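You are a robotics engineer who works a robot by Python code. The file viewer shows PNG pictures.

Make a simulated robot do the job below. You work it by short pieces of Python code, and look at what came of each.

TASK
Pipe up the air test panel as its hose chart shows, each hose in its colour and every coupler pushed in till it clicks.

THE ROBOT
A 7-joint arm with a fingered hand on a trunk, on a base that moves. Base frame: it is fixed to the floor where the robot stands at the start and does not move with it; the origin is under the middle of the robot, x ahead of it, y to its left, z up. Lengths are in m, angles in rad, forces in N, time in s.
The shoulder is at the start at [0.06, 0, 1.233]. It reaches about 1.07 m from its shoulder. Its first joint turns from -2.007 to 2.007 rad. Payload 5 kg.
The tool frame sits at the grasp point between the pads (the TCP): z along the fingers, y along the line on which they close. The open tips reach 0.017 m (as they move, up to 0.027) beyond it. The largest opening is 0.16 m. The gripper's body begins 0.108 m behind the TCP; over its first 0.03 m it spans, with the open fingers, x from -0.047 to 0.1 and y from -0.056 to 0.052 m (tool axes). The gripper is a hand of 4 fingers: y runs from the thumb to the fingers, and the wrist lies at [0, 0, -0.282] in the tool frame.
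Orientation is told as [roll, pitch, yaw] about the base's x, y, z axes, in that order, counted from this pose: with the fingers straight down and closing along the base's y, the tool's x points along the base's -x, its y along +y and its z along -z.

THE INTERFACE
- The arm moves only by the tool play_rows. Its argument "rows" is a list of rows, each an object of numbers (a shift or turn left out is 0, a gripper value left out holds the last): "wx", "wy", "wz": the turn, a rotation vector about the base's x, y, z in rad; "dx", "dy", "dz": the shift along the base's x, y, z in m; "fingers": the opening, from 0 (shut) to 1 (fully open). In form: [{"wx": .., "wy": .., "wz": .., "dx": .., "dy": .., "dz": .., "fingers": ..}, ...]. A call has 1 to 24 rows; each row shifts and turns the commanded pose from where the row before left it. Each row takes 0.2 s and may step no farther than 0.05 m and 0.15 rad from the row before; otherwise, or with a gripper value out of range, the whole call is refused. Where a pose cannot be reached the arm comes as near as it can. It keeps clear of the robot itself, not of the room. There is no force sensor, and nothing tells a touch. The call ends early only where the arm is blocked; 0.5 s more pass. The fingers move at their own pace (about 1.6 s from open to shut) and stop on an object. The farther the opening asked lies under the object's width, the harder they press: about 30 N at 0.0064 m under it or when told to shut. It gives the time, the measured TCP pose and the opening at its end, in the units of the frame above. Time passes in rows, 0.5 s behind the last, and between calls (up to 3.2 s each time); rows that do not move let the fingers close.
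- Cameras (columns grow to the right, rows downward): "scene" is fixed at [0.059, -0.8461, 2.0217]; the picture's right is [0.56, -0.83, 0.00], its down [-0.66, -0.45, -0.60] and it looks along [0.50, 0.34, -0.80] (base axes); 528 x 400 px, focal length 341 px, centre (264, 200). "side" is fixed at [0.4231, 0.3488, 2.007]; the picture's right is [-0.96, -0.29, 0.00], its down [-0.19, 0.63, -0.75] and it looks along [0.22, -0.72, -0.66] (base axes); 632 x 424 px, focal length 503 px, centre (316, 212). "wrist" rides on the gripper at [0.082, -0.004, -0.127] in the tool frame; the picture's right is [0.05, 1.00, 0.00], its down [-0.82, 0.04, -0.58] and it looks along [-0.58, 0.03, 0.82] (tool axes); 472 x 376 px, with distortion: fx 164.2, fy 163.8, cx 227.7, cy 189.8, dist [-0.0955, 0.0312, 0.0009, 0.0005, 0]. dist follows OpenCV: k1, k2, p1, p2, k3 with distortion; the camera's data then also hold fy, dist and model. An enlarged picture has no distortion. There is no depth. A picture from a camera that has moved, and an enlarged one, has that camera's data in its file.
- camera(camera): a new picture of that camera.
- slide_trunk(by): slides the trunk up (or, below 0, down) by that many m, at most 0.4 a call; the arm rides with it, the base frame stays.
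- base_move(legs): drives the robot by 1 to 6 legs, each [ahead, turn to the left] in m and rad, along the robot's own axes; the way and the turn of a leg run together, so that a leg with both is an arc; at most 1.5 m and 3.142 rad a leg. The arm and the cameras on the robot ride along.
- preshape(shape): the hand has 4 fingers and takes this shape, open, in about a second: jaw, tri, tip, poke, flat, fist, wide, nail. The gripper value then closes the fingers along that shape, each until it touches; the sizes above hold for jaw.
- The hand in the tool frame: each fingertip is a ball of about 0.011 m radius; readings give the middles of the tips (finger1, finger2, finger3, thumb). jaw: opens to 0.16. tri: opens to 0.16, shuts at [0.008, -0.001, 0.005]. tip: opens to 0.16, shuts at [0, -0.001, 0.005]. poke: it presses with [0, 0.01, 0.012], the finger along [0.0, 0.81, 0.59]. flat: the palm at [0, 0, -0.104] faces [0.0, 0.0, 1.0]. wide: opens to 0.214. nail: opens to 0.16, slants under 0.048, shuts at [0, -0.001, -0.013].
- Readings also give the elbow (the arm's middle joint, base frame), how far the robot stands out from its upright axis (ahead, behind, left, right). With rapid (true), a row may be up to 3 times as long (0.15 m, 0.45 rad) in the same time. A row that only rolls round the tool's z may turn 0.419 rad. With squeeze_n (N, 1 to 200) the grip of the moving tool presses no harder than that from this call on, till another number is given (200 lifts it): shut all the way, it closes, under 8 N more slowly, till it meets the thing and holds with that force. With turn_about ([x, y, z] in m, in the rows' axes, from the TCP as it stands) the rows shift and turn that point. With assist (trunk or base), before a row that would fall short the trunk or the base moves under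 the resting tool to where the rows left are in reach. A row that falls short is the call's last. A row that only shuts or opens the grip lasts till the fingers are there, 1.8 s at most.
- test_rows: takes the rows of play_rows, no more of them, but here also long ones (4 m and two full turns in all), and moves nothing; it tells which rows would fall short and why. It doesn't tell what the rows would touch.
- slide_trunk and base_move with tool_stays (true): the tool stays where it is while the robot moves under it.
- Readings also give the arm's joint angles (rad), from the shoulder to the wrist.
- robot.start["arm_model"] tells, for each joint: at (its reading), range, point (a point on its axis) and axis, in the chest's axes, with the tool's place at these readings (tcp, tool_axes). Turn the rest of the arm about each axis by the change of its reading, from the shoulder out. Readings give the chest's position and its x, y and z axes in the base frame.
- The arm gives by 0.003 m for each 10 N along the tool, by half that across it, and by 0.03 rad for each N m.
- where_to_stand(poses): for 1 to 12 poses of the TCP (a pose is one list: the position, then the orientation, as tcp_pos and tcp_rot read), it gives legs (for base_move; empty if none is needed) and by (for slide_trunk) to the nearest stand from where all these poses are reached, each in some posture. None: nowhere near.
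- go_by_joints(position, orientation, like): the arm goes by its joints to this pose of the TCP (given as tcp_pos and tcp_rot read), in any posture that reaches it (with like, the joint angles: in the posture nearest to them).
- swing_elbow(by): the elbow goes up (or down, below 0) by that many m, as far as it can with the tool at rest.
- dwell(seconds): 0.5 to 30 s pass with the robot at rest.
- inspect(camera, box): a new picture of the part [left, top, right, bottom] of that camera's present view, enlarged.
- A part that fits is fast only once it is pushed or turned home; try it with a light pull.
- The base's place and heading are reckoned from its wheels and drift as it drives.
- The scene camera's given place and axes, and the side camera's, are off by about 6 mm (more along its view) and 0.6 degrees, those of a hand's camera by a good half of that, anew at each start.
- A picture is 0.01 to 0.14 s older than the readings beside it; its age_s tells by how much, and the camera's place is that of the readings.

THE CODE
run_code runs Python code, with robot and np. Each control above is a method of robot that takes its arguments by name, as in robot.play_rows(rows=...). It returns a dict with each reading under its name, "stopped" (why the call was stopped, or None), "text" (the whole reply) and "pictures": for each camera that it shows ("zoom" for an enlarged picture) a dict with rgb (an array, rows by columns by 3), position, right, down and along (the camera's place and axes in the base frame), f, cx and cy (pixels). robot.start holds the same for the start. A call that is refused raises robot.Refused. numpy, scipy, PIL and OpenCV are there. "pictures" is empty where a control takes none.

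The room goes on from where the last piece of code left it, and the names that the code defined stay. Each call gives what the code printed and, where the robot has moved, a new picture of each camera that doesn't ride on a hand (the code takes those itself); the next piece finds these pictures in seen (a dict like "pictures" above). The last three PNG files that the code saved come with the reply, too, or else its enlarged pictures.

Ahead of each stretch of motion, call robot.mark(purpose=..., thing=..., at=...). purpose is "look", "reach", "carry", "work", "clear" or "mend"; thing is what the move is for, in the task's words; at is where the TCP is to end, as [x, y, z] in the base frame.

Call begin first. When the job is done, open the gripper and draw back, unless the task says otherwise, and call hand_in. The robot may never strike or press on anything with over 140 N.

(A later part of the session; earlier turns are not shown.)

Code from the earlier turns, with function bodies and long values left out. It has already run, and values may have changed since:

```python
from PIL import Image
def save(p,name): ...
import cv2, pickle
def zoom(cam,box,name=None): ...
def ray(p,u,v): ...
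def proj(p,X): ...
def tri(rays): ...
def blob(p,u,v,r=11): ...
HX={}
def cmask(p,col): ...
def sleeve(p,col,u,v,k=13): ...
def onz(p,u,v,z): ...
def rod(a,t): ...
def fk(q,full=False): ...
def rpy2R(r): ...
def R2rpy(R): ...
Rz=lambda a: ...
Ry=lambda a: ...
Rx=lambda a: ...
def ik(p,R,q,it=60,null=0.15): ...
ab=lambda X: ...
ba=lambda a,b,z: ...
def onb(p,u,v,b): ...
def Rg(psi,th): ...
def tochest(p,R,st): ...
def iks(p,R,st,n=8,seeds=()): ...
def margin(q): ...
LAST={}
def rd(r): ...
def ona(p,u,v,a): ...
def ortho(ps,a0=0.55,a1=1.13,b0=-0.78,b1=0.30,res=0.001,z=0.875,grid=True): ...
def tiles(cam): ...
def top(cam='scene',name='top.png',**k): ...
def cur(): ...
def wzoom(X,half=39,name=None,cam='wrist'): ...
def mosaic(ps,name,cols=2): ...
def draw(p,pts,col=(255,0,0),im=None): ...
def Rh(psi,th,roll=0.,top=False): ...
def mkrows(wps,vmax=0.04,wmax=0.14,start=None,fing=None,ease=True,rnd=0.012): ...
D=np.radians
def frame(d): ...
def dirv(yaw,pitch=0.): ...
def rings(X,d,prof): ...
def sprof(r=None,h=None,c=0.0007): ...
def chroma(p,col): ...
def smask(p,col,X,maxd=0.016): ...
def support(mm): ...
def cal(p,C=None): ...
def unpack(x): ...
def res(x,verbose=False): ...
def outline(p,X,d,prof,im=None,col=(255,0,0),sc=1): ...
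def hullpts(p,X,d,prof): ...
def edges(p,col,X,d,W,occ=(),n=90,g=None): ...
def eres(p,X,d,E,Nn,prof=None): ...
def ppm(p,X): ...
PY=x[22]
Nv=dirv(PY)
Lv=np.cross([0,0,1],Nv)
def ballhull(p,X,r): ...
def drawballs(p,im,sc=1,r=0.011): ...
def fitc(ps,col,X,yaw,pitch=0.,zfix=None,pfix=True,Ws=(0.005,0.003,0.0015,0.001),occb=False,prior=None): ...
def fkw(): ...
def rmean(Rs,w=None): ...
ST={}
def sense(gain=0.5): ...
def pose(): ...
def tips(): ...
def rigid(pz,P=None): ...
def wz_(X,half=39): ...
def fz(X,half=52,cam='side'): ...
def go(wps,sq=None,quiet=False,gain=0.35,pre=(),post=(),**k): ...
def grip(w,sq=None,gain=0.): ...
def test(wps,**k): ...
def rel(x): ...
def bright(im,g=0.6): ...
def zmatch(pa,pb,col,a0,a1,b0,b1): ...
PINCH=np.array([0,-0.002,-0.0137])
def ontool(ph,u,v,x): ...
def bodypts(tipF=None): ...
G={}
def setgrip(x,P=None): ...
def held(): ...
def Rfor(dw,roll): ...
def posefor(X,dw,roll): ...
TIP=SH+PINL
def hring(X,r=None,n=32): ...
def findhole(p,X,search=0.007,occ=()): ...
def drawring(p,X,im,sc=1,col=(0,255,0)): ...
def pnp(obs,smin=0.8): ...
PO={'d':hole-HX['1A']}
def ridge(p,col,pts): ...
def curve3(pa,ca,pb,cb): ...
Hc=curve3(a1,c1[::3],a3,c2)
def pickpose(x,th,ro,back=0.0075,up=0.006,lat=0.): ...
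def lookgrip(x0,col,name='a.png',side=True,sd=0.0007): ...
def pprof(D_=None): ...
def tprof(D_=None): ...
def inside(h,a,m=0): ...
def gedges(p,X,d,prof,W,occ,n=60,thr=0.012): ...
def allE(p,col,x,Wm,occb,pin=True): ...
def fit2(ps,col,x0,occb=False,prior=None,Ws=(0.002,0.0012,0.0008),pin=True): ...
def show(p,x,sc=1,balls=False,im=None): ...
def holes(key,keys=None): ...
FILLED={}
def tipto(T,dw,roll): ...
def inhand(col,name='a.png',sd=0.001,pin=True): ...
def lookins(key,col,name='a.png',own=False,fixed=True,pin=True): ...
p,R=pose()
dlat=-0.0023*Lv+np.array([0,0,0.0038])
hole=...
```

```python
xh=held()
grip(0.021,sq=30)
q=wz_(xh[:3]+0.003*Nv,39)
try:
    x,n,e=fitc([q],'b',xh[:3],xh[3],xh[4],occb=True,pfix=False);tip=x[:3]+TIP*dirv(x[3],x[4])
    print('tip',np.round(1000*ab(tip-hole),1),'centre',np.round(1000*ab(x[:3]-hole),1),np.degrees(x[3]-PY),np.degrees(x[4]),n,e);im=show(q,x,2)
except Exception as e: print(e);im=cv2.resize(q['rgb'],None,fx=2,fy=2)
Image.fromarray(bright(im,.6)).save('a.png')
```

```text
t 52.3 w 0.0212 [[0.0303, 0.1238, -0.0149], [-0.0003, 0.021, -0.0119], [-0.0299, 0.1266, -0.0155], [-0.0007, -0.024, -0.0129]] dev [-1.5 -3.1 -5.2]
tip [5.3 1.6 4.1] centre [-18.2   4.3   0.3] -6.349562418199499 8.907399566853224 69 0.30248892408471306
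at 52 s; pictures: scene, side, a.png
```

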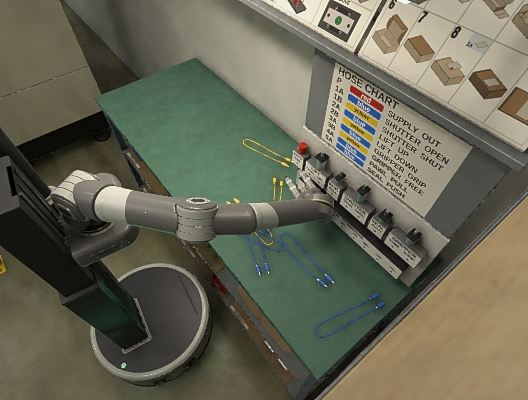

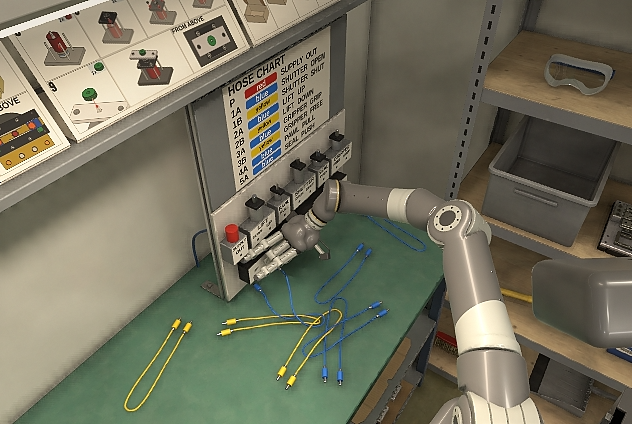

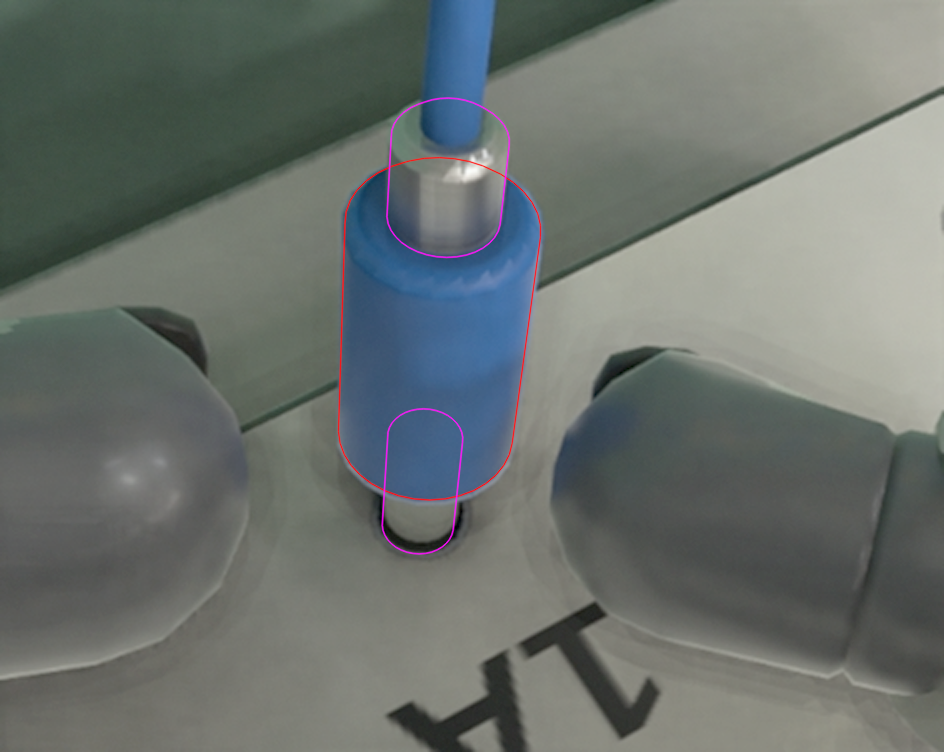

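```python
POd=PO['d'].copy();h2=holes('1A');PO['d']=POd
tipn=x[:3]+TIP*dirv(x[3],x[4]);print('tip',np.round(1000*ab(tipn-h2),1),'centre',np.round(1000*ab(x[:3]-h2),1));xrel=x[:3]-h2;xang=x[3:].copy()
# obstacles in (a,b,z), from the fixed-camera frame
A0=ab(HX['1A'])[0];ZL=HX['1A'][2];ZU=HX['UP'][2];BOFF=ab(HX['2A'])[1]+0.3836
BOX={'terminal':(A0,A0+.046,-0.689+BOFF,-0.187+BOFF,ZL-0.0145,ZL+0.0475),'plate':(A0+.045,A0+.075,-0.725+BOFF,-0.133+BOFF,0.86,1.5),'wall':(1.205,1.4,-2,2,0,2),'ledge':(0.96,1.3,-2,2,1.50,2),'rack':(-0.5,0.67,-1.3,-0.79,0,2),'foot':(1.03,1.12,-0.175,-0.125,0.86,0.875)}
for nm,(b1,b0) in dict(supply=(-0.139,-0.197),lift=(-0.211,-0.314),pawl=(-0.327,-0.382),shutter=(-0.394,-0.509),seal=(-0.521,-0.580),gripper=(-0.593,-0.711)).items(): BOX[nm]=(A0,A0+.046,b0+BOFF,b1+BOFF,ZU-0.0135,ZU+0.050)
for nm,b,z in [('knob',-0.168,0.087),('cl',-0.2624,0.125),('cp',-0.3547,0.105),('cs',-0.4516,0.13),('cse',-0.551,0.11),('cg',-0.653,0.125)]: BOX[nm]=(A0+0.002,A0+.04,b+BOFF-0.019,b+BOFF+0.019,ZU+0.05,ZU+z)
def seg(a,b,r,n): return [np.r_[np.array(a)+(np.array(b)-a)*t,r] for t in np.linspace(0,1,n)]
def handpts(w=0.022,sq=0.):
    """spheres (x,y,z,r) of the nail shape; sq 0..1 flexes the spare fingers"""
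    P={};tp=np.array([0.125,-0.015])+sq*np.array([-0.027,0.018]);dp=np.array([0.1035,-0.0355])+sq*np.array([-0.014,0.012]);pp=np.array([0.0736,-0.0637])+sq*np.array([-0.004,0.004]);mc=np.array([0.030,-0.105])
    def hous(c,r=0.0095,h=0.003): return [np.r_[c[0]+s*h,c[1:],r+0.0015] for s in(-1,1)]
    for nm,xx in(('front',-0.03),('rear',0.03)):
        J=[np.r_[xx,j] for j in(mc,pp,dp,tp)];P[nm]=seg(J[0],J[1],0.0115,5)+seg(J[1],J[2],0.0105,4)+seg(J[2],J[3],0.010,4)+hous(J[1])+hous(J[2])
    y=w/2+0.010;J=[np.array(j) for j in([0,0.03,-0.105],[0,y+0.038,-0.056],[0,y+0.025,-0.021],[0,y,-0.0123])];P['finger']=seg(J[0],J[1],0.0115,5)+seg(J[1],J[2],0.0105,4)+seg(J[2],J[3],0.010,4)+hous(J[1])+hous(J[2])
    y=-w/2-0.0135;J=[np.array(j) for j in([0,-0.04,-0.105],[0,y-0.048,-0.053],[0,y-0.027,-0.0185],[0,y,-0.0145])];P['thumb']=seg(J[0],J[1],0.014,5)+seg(J[1],J[2],0.0125,4)+seg(J[2],J[3],0.012,4)+hous(J[1],0.0125)+hous(J[2],0.011)
    P['palm']=[np.r_[xx,yy,zz,0.02] for xx in(-0.028,0,0.028) for yy in(-0.034,0,0.032) for zz in(-0.122,-0.15)]+[np.r_[-0.044,yy,zz,0.007] for yy in(-0.024,) for zz in(-0.112,-0.135)]
    P['cam']=seg([0.045,-0.004,-0.135],[0.08,-0.004,-0.135],0.007,4)+[np.r_[0.088,-0.004,-0.135,0.016]]
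    P['wrist']=seg([0,0,-0.18],[0,0,-0.24],0.037,3)+[np.r_[0,0,-0.282,0.062]]
    return {k:np.array(v) for k,v in P.items()}
MAB=lambda:np.array([Nv,Lv,[0,0,1.]])
ZB=0.8635
def clear(P,w=0.022,sq=0.,off=np.zeros(3),bench=True,caps=(),top=3,skip=()):
    p,R=P;out=[]
    for nm,S in handpts(w,sq).items():
        X=(p-off+S[:,:3]@R.T);Y=X@MAB().T;r=S[:,3]
        for bn,b in BOX.items():
            lo=np.array(b[0::2]);hi=np.array(b[1::2]);q=np.maximum(lo-Y,Y-hi);dd=np.linalg.norm(np.maximum(q,0),axis=1)+np.minimum(q.max(1),0)-r;out.append((dd.min(),nm,bn))
        if bench and nm not in skip:
            m=(Y[:,0]>0.55)&(Y[:,1]>-0.77)
            if m.any(): out.append(((Y[m,2]-ZB-r[m]).min(),nm,'bench'))
        for cn,a,b,rr in caps:
            t=np.clip((X-a)@(b-a)/((b-a)@(b-a)),0,1);out.append(((np.linalg.norm(X-a-t[:,None]*(b-a),axis=1)-r-rr).min(),nm,cn))
    out.sort(key=lambda t:t[0]);return [(round(1000*d,1),a,b) for d,a,b in out[:top]]
def installed(skip=None): return [(k,HX[k]-0.007*Nv,HX[k]-0.027*Nv,0.007) for k in FILLED if k!=skip]
print('now',clear(pose(),0.021,0,PO['d']))
def deep(Xc,th,ro,back=0.009,dw=None):
    R=Rh(PY,D(th),D(ro));dw=Nv if dw is None else dw;return Xc-back*dw-R@PINCH,R
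for th in(35,45,55):
    for ro in(25,30,35,40):
        P=deep(HX['1A']-0.012*Nv,th,ro);print(th,ro,[clear(P,w,s,top=1)[0] for w,s in((0.021,0),(0.009,.6),(0.007,1.1))])
```

```text
holes [('P', 0.99), ('1B', 0.97), ('2A', 0.02), ('2B', 0.95)] err 0.17 off [ 1.  -0.6  3.5]
tip [ 4.9  0.6 -1. ] centre [-18.7   3.2  -4.7]
now [(np.float64(0.1), 'front', 'lift'), (np.float64(3.4), 'front', 'supply'), (np.float64(5.9), 'thumb', 'terminal')]
35 25 [(np.float64(8.8), 'thumb', 'terminal'), (np.float64(2.3), 'front', 'terminal'), (np.float64(-9.2), 'front', 'terminal')]
35 30 [(np.float64(9.4), 'thumb', 'terminal'), (np.float64(6.7), 'front', 'terminal'), (np.float64(-7.1), 'front', 'terminal')]
35 35 [(np.float64(5.8), 'front', 'lift'), (np.float64(9.5), 'thumb', 'terminal'), (np.float64(-0.0), 'front', 'terminal')]
35 40 [(np.float64(0.3), 'front', 'supply'), (np.float64(9.0), 'front', 'lift'), (np.float64(6.6), 'front', 'terminal')]
45 25 [(np.float64(9.6), 'thumb', 'terminal'), (np.float64(4.7), 'front', 'terminal'), (np.float64(-9.0), 'front', 'terminal')]
45 30 [(np.float64(9.6), 'thumb', 'terminal'), (np.float64(9.6), 'thumb', 'terminal'), (np.float64(-1.8), 'front', 'terminal')]
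45 35 [(np.float64(5.0), 'front', 'supply'), (np.float64(9.6), 'thumb', 'terminal'), (np.float64(5.0), 'front', 'terminal')]
45 40 [(np.float64(-2.6), 'front', 'supply'), (np.float64(8.5), 'front', 'lift'), (np.float64(9.6), 'thumb', 'terminal')]
55 25 [(np.float64(9.7), 'thumb', 'terminal'), (np.float64(7.6), 'front', 'terminal'), (np.float64(-3.7), 'front', 'terminal')]
55 30 [(np.float64(9.7), 'thumb', 'terminal'), (np.float64(9.7), 'thumb', 'terminal'), (np.float64(3.2), 'front', 'terminal')]
55 35 [(np.float64(3.3), 'front', 'supply'), (np.float64(9.7), 'thumb', 'terminal'), (np.float64(9.7), 'thumb', 'terminal')]
55 40 [(np.float64(-3.1), 'front', 'supply'), (np.float64(9.7), 'thumb', 'terminal'), (np.float64(9.7), 'thumb', 'terminal')]
at 52 s; pictures: 356_zoom.png, 358_zoom.png, 360_zoom.png
```

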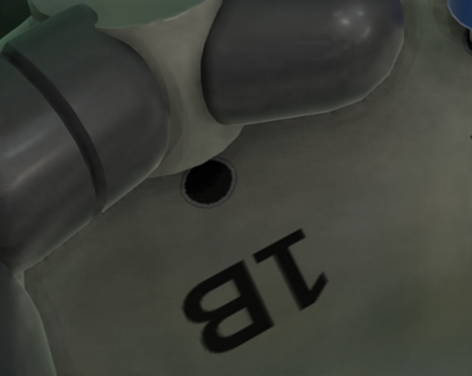

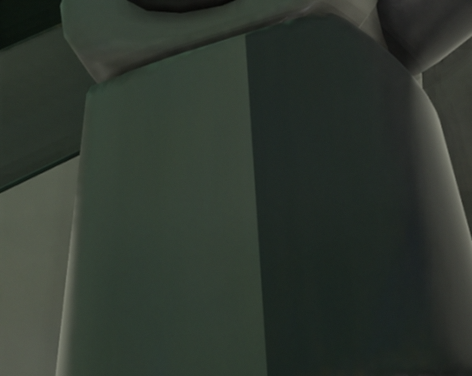

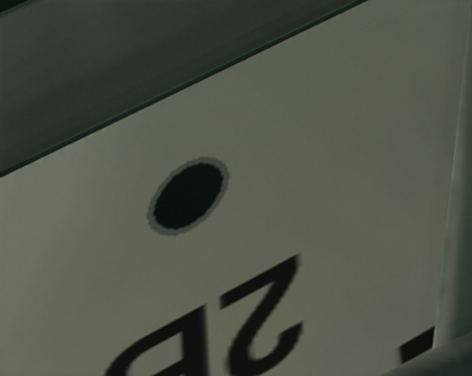

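```python
hole=HX['1A']+PO['d'];dC=dirv(xang[0],xang[1]);Xc=hole+0.002*Nv-TIP*dC
p,R=pose();P0=(p-0.007*Nv-np.array([0,0,0.005]),R)
P1=deep(Xc,47,30,back=0.009,dw=dC);print(clear(P1,0.024,0,PO['d']))
robot.mark(purpose='work',thing='blue coupler in 1A, grip deeper and press home',at=[float(v) for v in P1[0]])
test([P0,P1]);go([P0+(0.008,),P1+(0.004,)],fing=0.024,gain=0,wmax=0.12)
def lookfree(key,col,x0,name='a.png'):
    """coupler standing in the socket, fingers off it: fit it and give its place from the pinch"""
    q=wz_(x0[:3]+0.003*Nv,39);x,n,e=fitc([q],col,x0[:3],x0[3],x0[4],occb=True,pfix=False,prior=lambda y:[((y[:3]-x0[:3])@q['along'])/0.001])
    p,R=pose();d=dirv(x[3],x[4]);v=x[:3]-(p+R@PINCH);y=R[:,1]-d*(R[:,1]@d);y/=np.linalg.norm(y)
    print('yaw',round(np.degrees(x[3]-PY),1),'pitch',round(np.degrees(x[4]),1),'from pinch: ahead,y,up',np.round(1000*np.array([v@d,v@y,v@np.cross(d,y)]),1),'moved',np.round(1000*ab(x[:3]-x0[:3]),1),n,round(e,2))
    Image.fromarray(bright(show(q,x,2,True),.6)).save(name);return x
xf=lookfree('1A','b',np.r_[Xc,xang])
```

```text
[(np.float64(19.0), 'thumb', 'terminal'), (np.float64(19.4), 'finger', 'terminal'), (np.float64(19.8), 'front', 'supply')]
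5 rows: every row is in reach
rows 6 t 54.0 at [ 0.9464 -0.2715  0.9342] dev mm [-1.2 -0.1  1.2] [-0.004 -0.002  0.003] w 0.0236 q [1.216, 1.398, 1.056, 1.531, -0.386, 0.379, -2.253]
yaw -5.5 pitch 9.3 from pinch: ahead,y,up [10.3 -2.5 -0.2] moved [ 1.4 -2.1 -1.1] 58 0.32
at 54 s; pictures: scene, side, a.png
```

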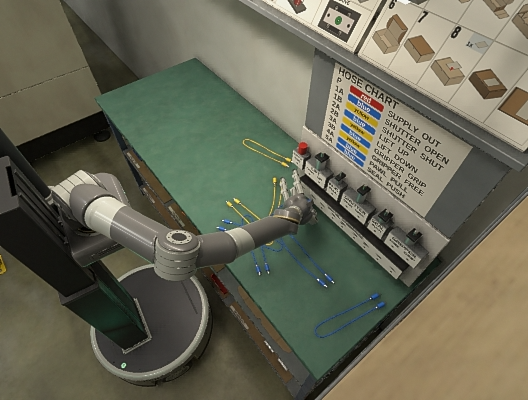

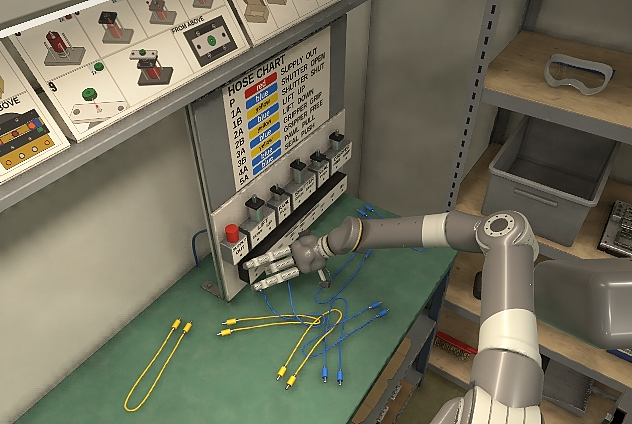

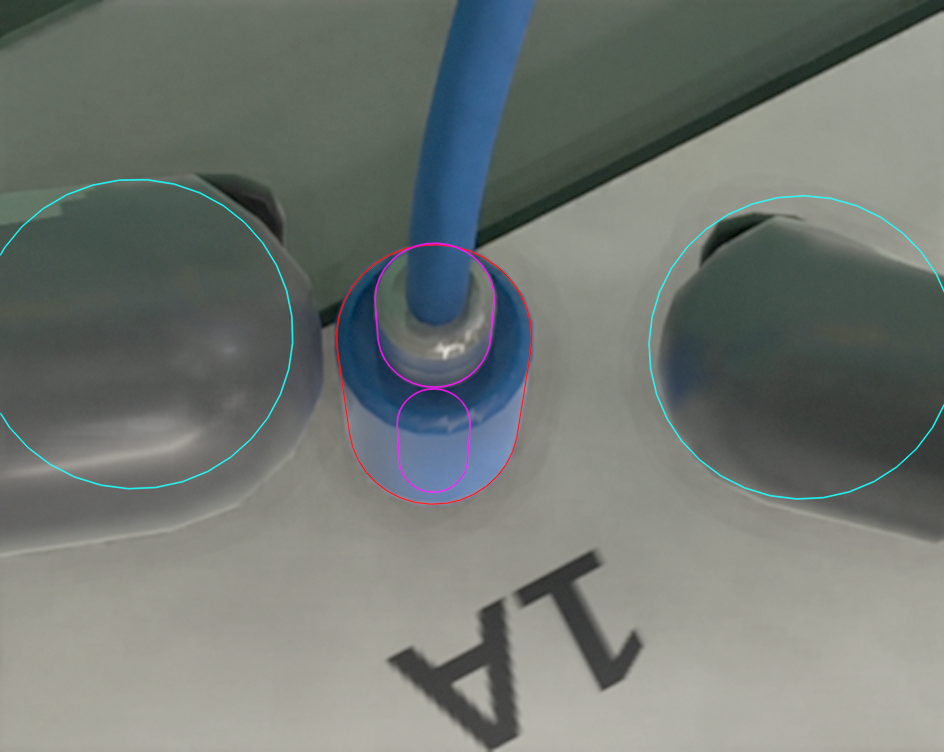

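```python
p,R=pose();d=dirv(xf[3],xf[4]);yv=R[:,1]-d*(R[:,1]@d);yv/=np.linalg.norm(yv);uv_=np.cross(d,yv)
dl=-0.003*yv-0.0013*uv_+0.0012*d
go([(p+dl,R,0.002)],gain=0,ease=False,quiet=True,post=[dict(fingers=0.0)],sq=7)
print(LAST['width'],LAST['fingertips'],1000*ab(ST['dev'][0]))
setgrip(xf)
x6,hole,tip=lookins('1A','b',fixed=False,pin=False)
```

```text
0.0103 [[0.0301, 0.1125, -0.0053], [0.0001, 0.0142, -0.0121], [-0.0303, 0.1114, -0.0036], [0.0, -0.0185, -0.0145]] [-1.0982 -0.271  -0.1037]
holes [('P', 0.99), ('1B', 0.97), ('2A', 0.15), ('2B', 0.97)] err 0.11 off [-0.5 -2.9 -2. ]
in hand [-8.2 -1.2 -9.8] ahead 8.9 offset 1.6 beta 36.2 yaw -4.5 pitch 9.9 {'s': (23, 0.2), 't': (6, 0.6)} w 0.0103
tip from hole [ 4.1 -0.   0.3] centre [-19.5   1.8  -3.8]
at 56 s; pictures: scene, side, a.png
```

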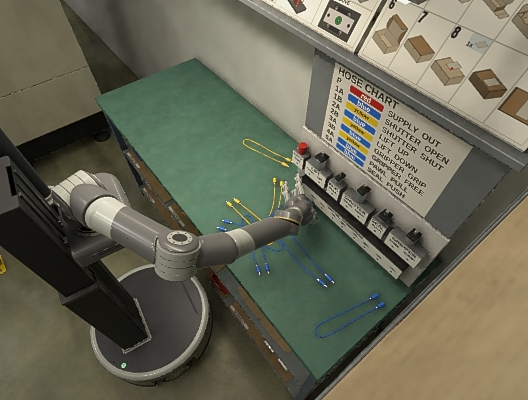

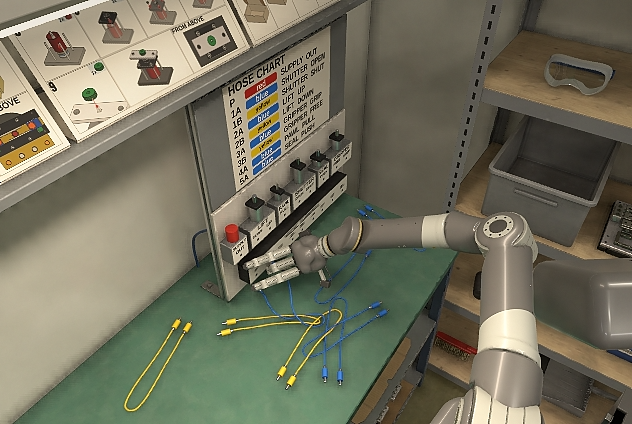

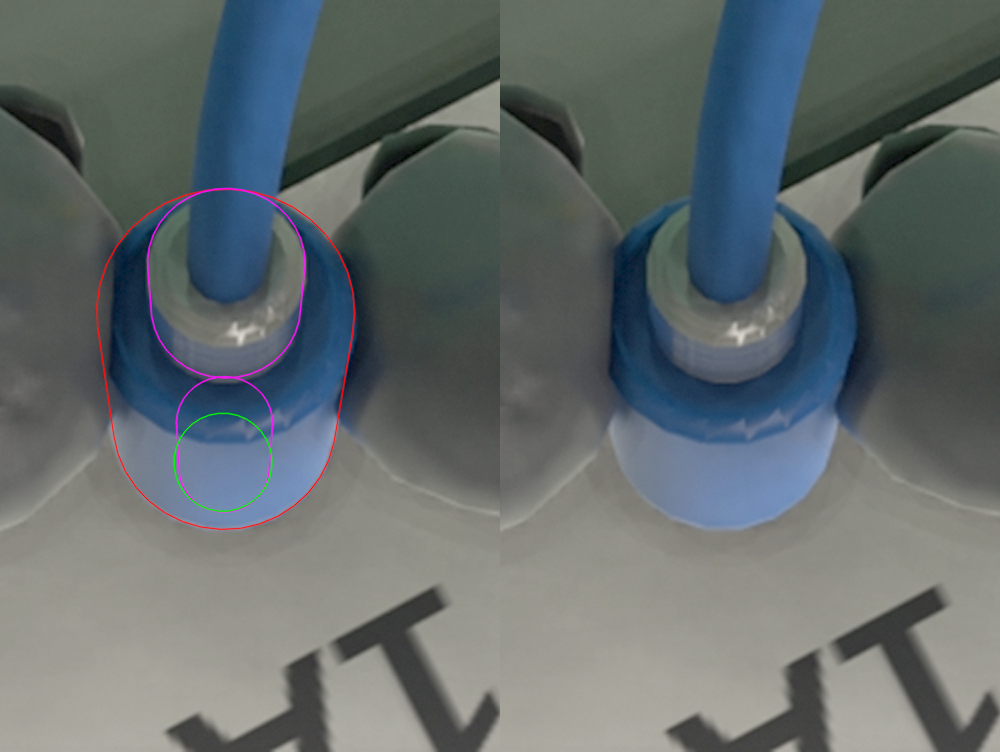

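```python
p,R=pose();dl=-0.0024*Lv+np.array([0,0,0.0052])
go([(p+dl+0.001*Nv,R,0.002),(p+dl+0.010*Nv,R,0.0025)],gain=0,ease=False,sq=18)
print(LAST['fingertips'])
xh=held();G['c']=G['c']+R.T@(-0.0024*Lv+np.array([0,0,0.0052]))*(-0.009/0.0285);G['d']=R.T@Nv
x6,hole,tip=lookins('1A','b',fixed=True,pin=False)
```

```text
rows 7 t 57.7 at [ 0.9578 -0.276   0.937 ] dev mm [-3.6  0.9  0.1] [ 0.003 -0.001  0.004] w 0.0092 q [1.199, 1.408, 1.061, 1.491, -0.393, 0.408, -2.26]
[[0.0298, 0.0969, 0.0042], [-0.0003, 0.0144, -0.0133], [-0.0286, 0.0956, 0.0042], [0.0, -0.0169, -0.0144]]
holes [('P', 0.99), ('1B', 0.66), ('2A', 0.15), ('2B', 0.99)] err 0.06 off [ 2.8 -3.7 -1.6]
in hand [ -4.8   0.9 -10. ] ahead 6.1 offset 2.1 beta 57.0 yaw 12.4 pitch -4.3 {'s': (27, 0.3), 't': (0, None)} w 0.0092
tip from hole [ 8.1  8.3 -1.7] centre [-15.3   3.2   0.1]
at 58 s; pictures: scene, side, a.png
```

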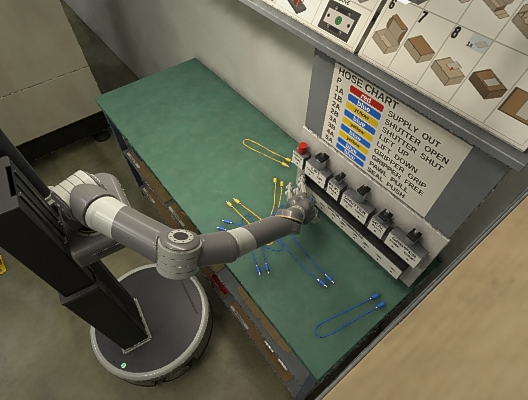

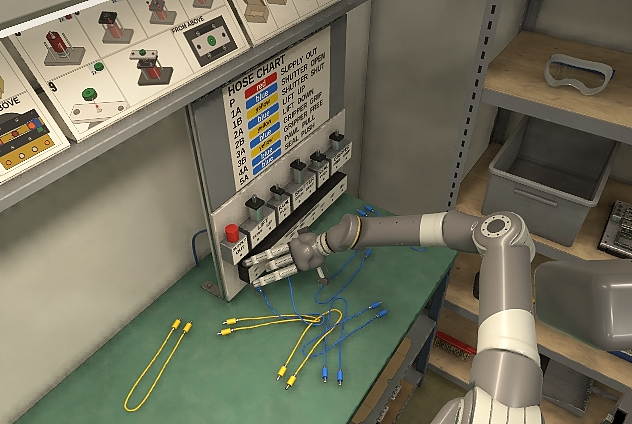

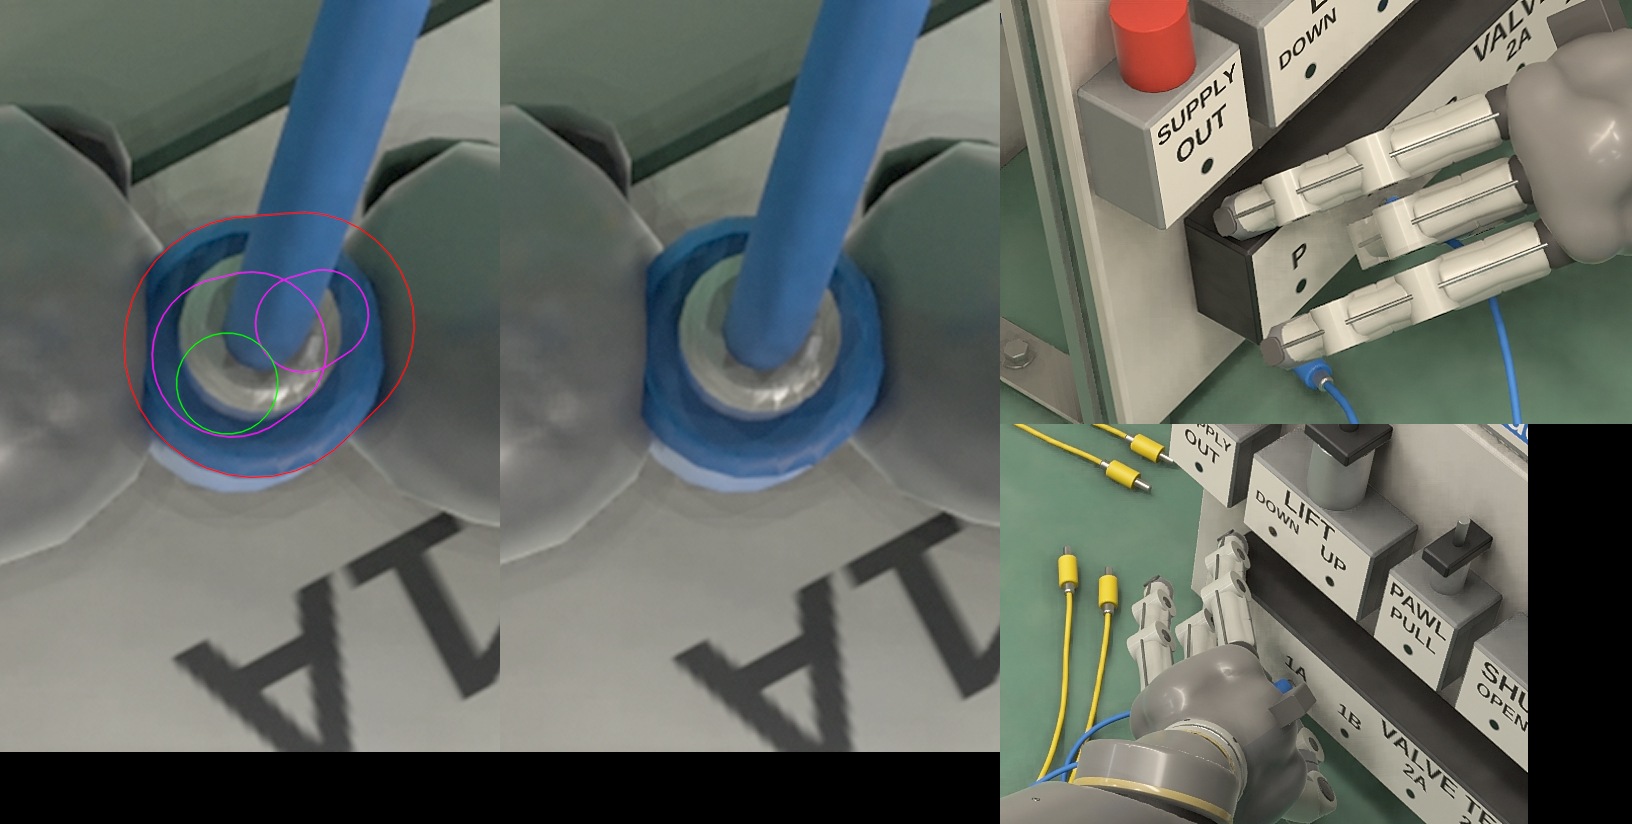

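```python
H1=HX['1A']
def marks(p,im,sc):
    for gap,col in((0.0,(0,255,0)),(0.005,(255,255,0)),(0.010,(255,0,0))):
        cv2.polylines(im,[((proj(p,hring(H1-gap*Nv,0.007))*sc-.5)*16).astype(np.int32)],True,col,1,cv2.LINE_AA,4)
    return im
ims=[]
for cam,h in(('scene',44),('side',52)):
    pz=fz(H1,h,cam);u,v=proj(pz,H1).astype(int);im=bright(cv2.resize(pz['rgb'],None,fx=5,fy=5,interpolation=cv2.INTER_CUBIC),.7)
    ims+=[im[5*v-230:5*v+230,5*u-260:5*u+260].copy(),marks(pz,im,5)[5*v-230:5*v+230,5*u-260:5*u+260]]
mosaic(ims,'a.png')
pm=(pose()[0]-0.0033*Nv,pose()[1]);print(clear(pm,0.009,1.08,POd))
T=tips()[2]-0.0033*Nv;pz=wz_(T,60);Image.fromarray(bright(pz['rgb'],.6)).save('b.png')
```

```text
[(np.float64(-2.6), 'front', 'terminal'), (np.float64(10.9), 'thumb', 'terminal'), (np.float64(11.3), 'finger', 'terminal')]
at 58 s; pictures: a.png, b.png
```

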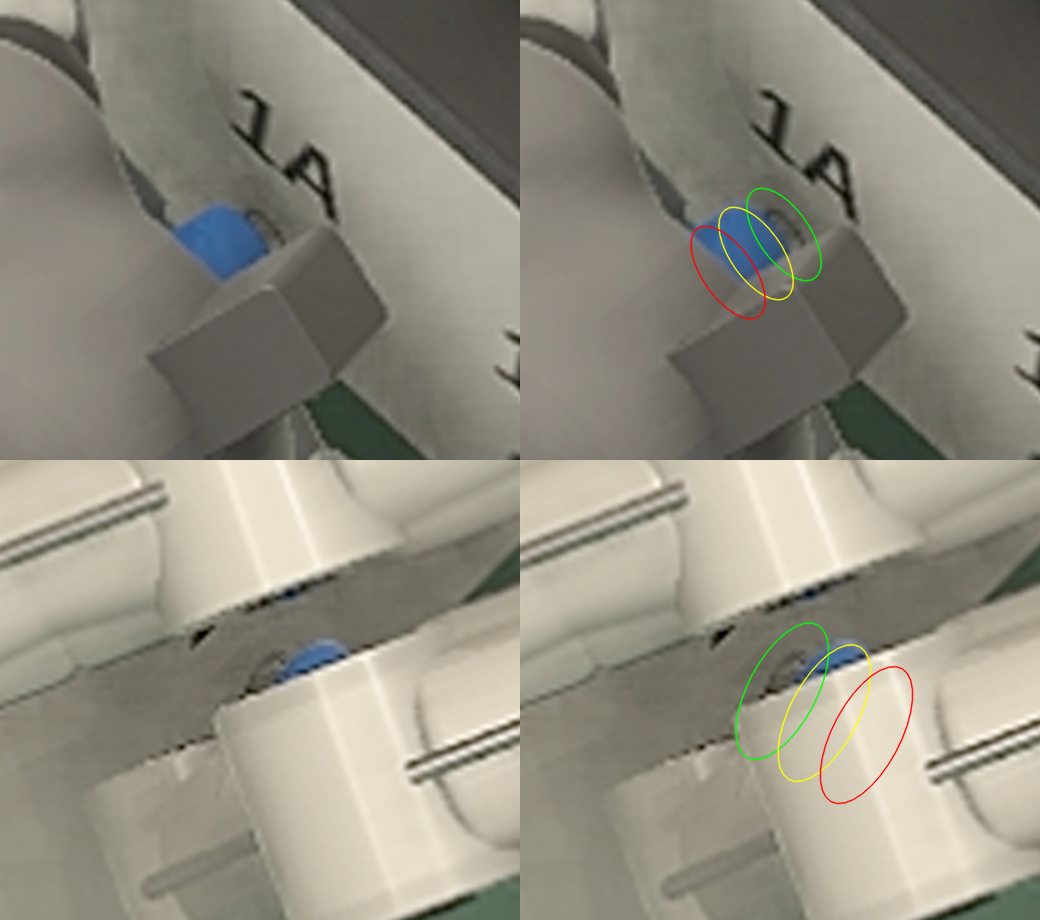

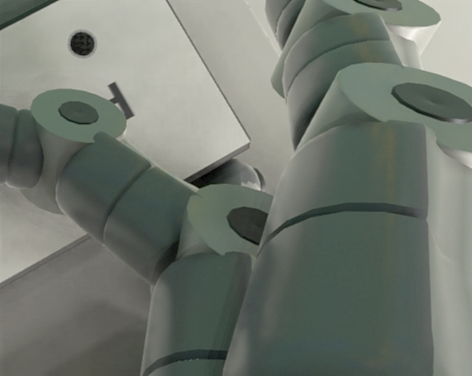

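```python
def gapview(key,name='a.png'):
    Hk=HX[key];ims=[]
    for cam,h in(('scene',44),('side',52)):
        pz=fz(Hk,h,cam);u,v=proj(pz,Hk).astype(int);im=bright(cv2.resize(pz['rgb'],None,fx=4,fy=4,interpolation=cv2.INTER_CUBIC),.7);m=im.copy()
        for gap,col in((0.0,(0,255,0)),(0.005,(255,255,0)),(0.010,(255,0,0))): cv2.polylines(m,[((proj(pz,hring(Hk-gap*Nv,0.007))*4-.5)*16).astype(np.int32)],True,col,1,cv2.LINE_AA,4)
        ims+=[i[4*v-190:4*v+190,4*u-220:4*u+220] for i in(im,m)]
    p,R=pose();q=wz_(p+R@PINCH,39);ims+=[bright(q['rgb'],.6)[:,16:456]];mosaic([ims[0],ims[1],ims[4],ims[2],ims[3]],name,3)
p,R=pose();pc=p+R@PINCH;R2=rod(Nv,D(6))@R;yv=R2[:,1];pc2=pc-0.0012*yv
go([(pc2-R2@PINCH,R2,0.002),(pc2-R2@PINCH+0.006*Nv,R2,0.002)],gain=0,ease=False,wmax=0.06)
print(LAST['fingertips']);POd=PO['d'].copy();holes('1A');gapview('1A')
```

```text
rows 5 t 59.0 at [ 0.9638 -0.2763  0.937 ] dev mm [-3.6  1.8  0.3] [ 0.001 -0.003  0.007] w 0.0094 q [1.203, 1.477, 1.103, 1.415, -0.382, 0.517, -2.302]
[[0.0298, 0.0969, 0.0042], [-0.0003, 0.0144, -0.0133], [-0.0297, 0.0947, 0.0036], [0.0, -0.0169, -0.0144]]
holes [('P', 0.99), ('1B', 0.98), ('2A', 0.16), ('2B', 0.97)] err 0.26 off [ 3.7 -4.3 -1.7]
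at 59 s; pictures: scene, side, a.png
```

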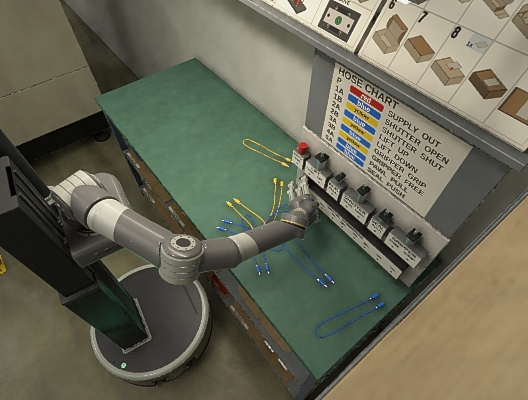

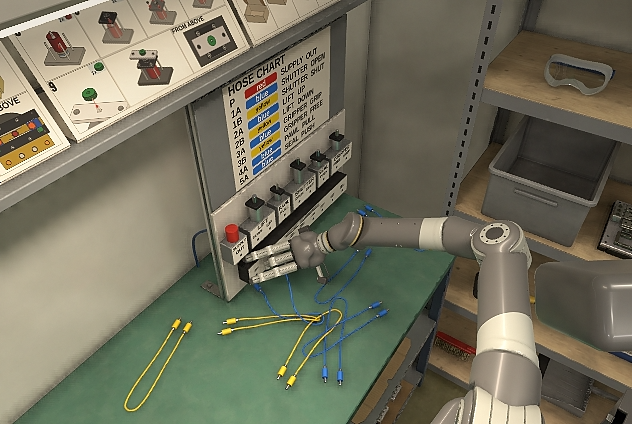

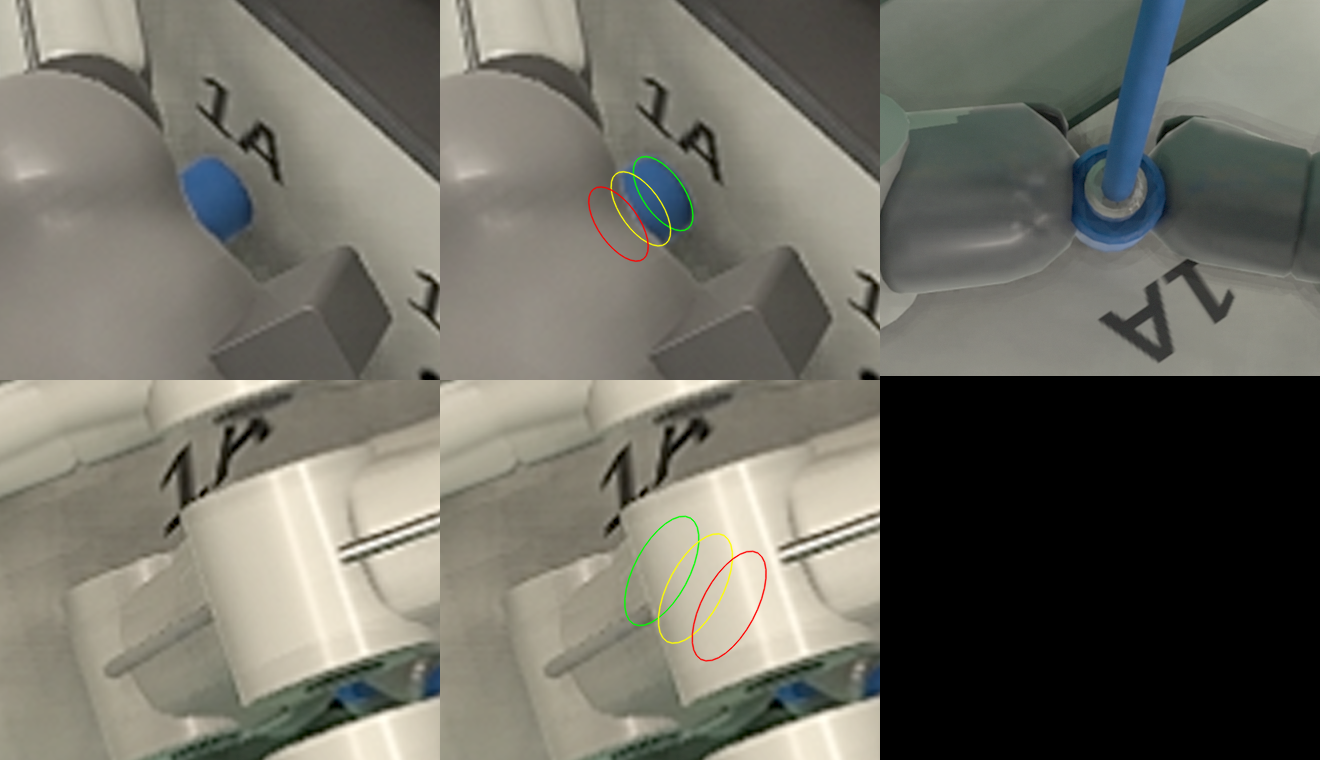

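```python
p,R=pose()
go([(p-0.0065*Nv,R,0.0035)],gain=0,ease=False)
holes('1A');gapview('1A')
```

```text
rows 2 t 60.3 at [ 0.9573 -0.2763  0.937 ] dev mm [ 0.6  1.1 -0.3] [-0.002 -0.003  0.006] w 0.0086 q [1.21, 1.473, 1.105, 1.426, -0.384, 0.511, -2.3]
holes [('P', 0.95), ('1B', 0.93), ('2A', 0.16), ('2B', 0.87)] err 0.2 off [-1.5 -4.3 -1.9]
at 60 s; pictures: scene, side, a.png
```

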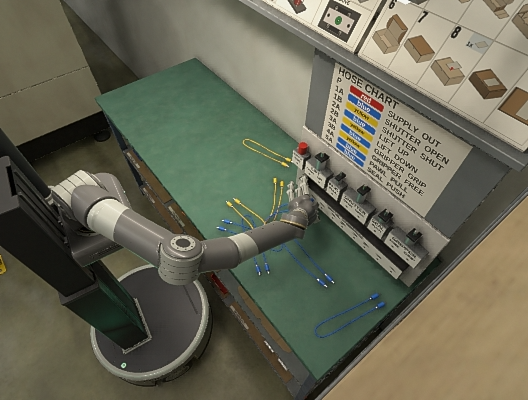

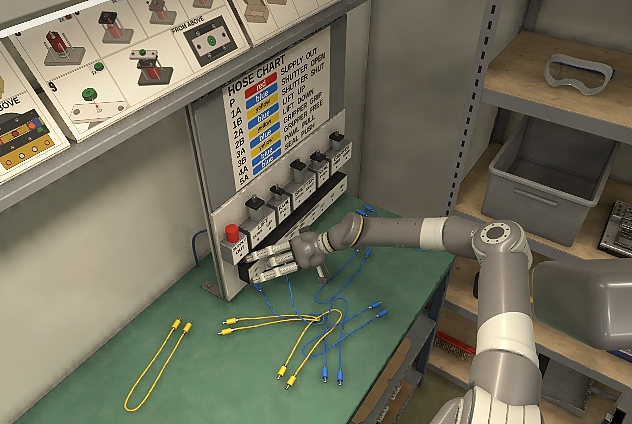

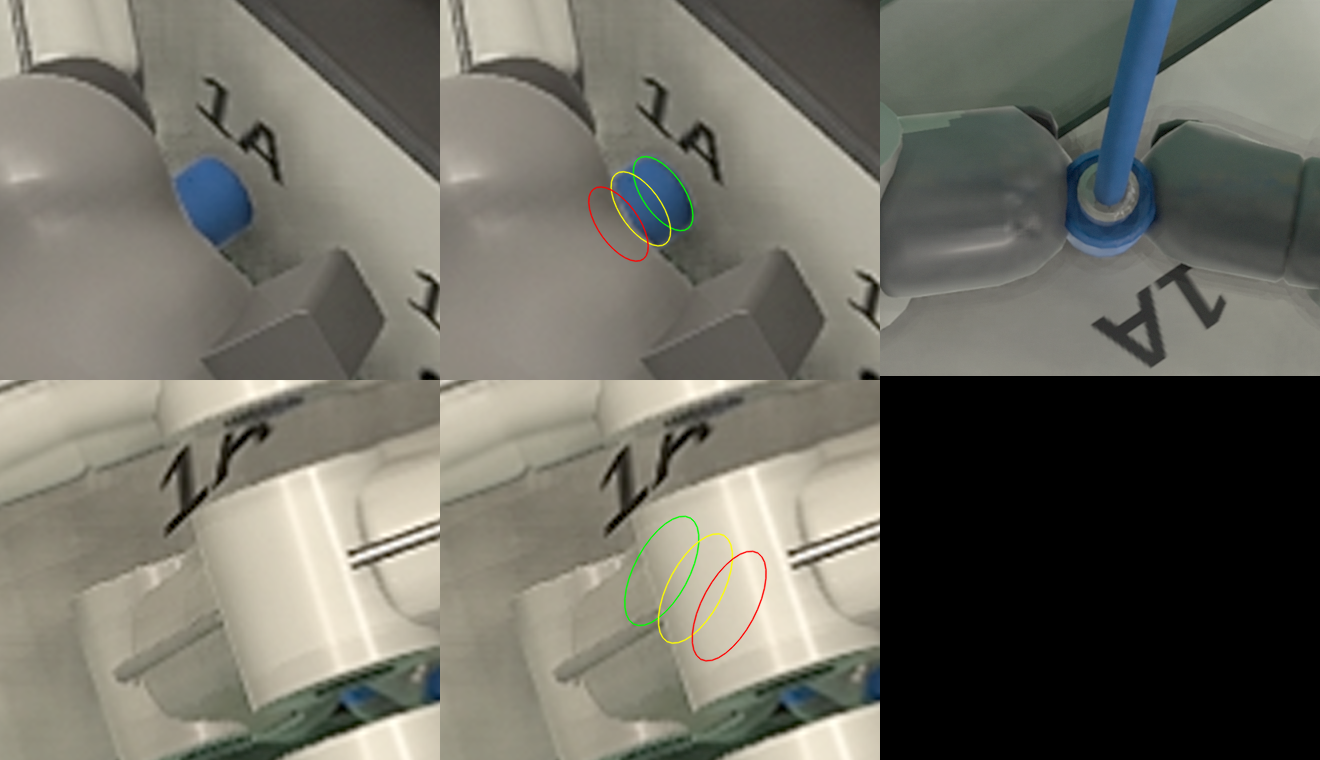

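```python
FILLED['1A']='b'
def tiles(cam):
    bs=[[200,130,332,230],[195,200,327,300],[280,220,412,320],[270,280,402,380]] if cam=='scene' else [[100,300,280,421],[210,280,390,401],[270,190,450,311],[290,270,470,391],[200,240,380,361]]
    ps=[robot.camera(camera=cam)['pictures'][cam]]+[zoom(cam,b) for b in bs]
    for p in ps:p['cam']=cam
    return [cal(p) for p in ps]
def top2(name='top.png',over=None,**k):
    k=dict(dict(a0=0.55,a1=1.10,b0=-0.78,b1=0.16,z=0.868,res=0.00085),**k);ims=[]
    for cam in('side','scene'):
        ps=tiles(cam);TP[cam]=ps;ims.append(ortho(ps,**k))
    Image.fromarray(np.vstack(ims)).save(name)
TP={}
top2()
```

```text
at 60 s; pictures: top.png
```

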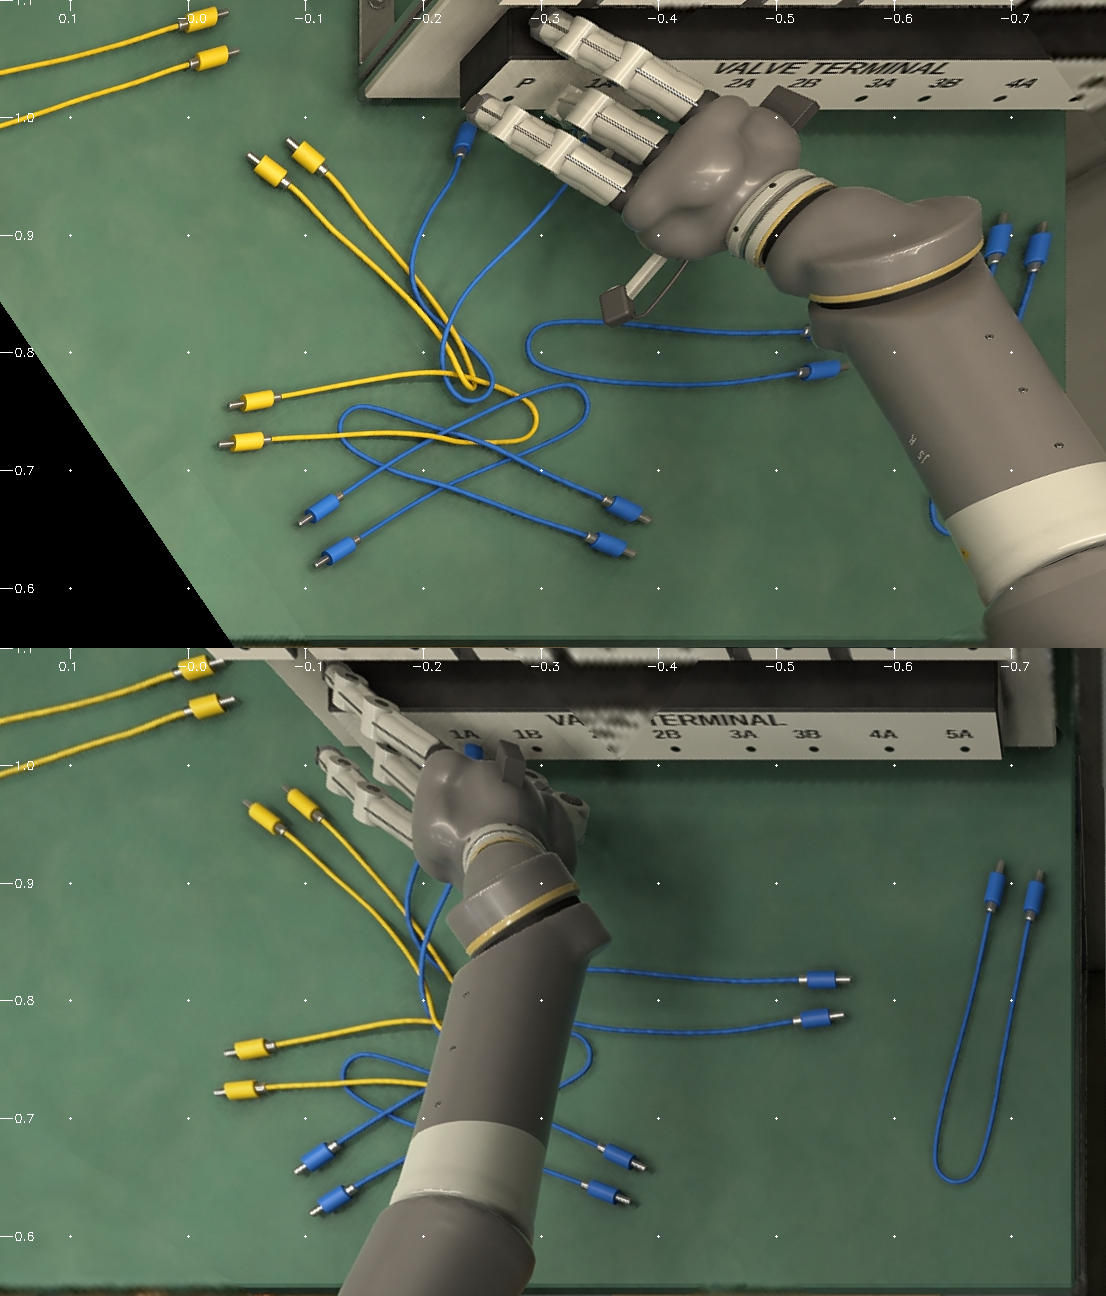

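```python
SR=0.00683
def pinchpose(X,psi,th,ro):
    R=Rh(PY+D(psi),D(th),D(ro));return np.asarray(X)-R@PINCH,R
def pathclear(wps,w=0.024,sq=0.,off=None,start=None,caps=None,skip=(),**k):
    _,ps=mkrows([x[:2] for x in wps],start=start or pose(),vmax=0.008,wmax=0.04,ease=False);best={}
    for i,P in enumerate(ps):
        for d,a,b in clear(P,w,sq,PO['d'] if off is None else off,caps=installed() if caps is None else caps,skip=skip):
            if (a,b) not in best or d<best[(a,b)][0]: best[(a,b)]=(float(d),i)
    print('clear',len(ps),sorted([(v[0],v[1])+k_ for k_,v in best.items()])[:4])
PO['d']=ba(-0.0003,-0.0028,-0.0019)
p,R=pose();pc=p+R@PINCH
w1=pinchpose(pc-0.022*Nv,0,47,29);w2=pinchpose(pc-0.04*Nv+np.array([0,0,0.03])-0.008*Lv,0,38,20);w3=pinchpose(ba(0.905,-0.205,0.945),-5,15,6)
pathclear([w1,w2,w3],caps=[]);print(clear(pinchpose(ba(0.925,-0.21,0.878),-5,15,6),0.024,0,PO['d'],caps=installed(),top=5))
test([w1,w2,w3])
robot.mark(purpose='clear',thing='blue coupler in 1A',at=[float(v) for v in w2[0]])
go([(p,R)],fing=0.02,sq=30,gain=0,quiet=True)
go([w1+(0.012,),w2+(0.02,),w3+(0.03,)],fing=0.02)
a1=fz(ba(0.92,-0.22,0.88),60);a2=fz(ba(0.92,-0.22,0.88),50,'scene');a3=wz_(ba(0.925,-0.21,0.878),70);w=ST['w']
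mosaic([bright(a1['rgb'],.75),bright(a2['rgb'],.75),bright(w['rgb'],.7),bright(draw(a3,[h[:3] for h in Hc[:12]]),.6)],'a.png')
```

```text
clear 21 [(9.9, 0, 'front', 'supply'), (14.1, 0, 'thumb', 'terminal'), (14.5, 0, 'finger', 'terminal'), (31.7, 3, 'front', 'lift')]
[(np.float64(2.5), 'thumb', 'bench'), (np.float64(7.6), 'finger', 'bench'), (np.float64(13.2), 'rear', 'bench'), (np.float64(19.0), 'thumb', '1A'), (np.float64(19.8), 'palm', 'terminal')]
8 rows: every row is in reach
rows 9 t 64.1 at [ 0.9043 -0.2034  0.9312] dev mm [-4.5 -1.4 -0.8] [ 0.003 -0.004 -0.001] w 0.0195 q [0.628, 0.908, 0.517, 1.567, -0.559, 0.641, -1.78]
at 64 s; pictures: scene, side, a.png
```

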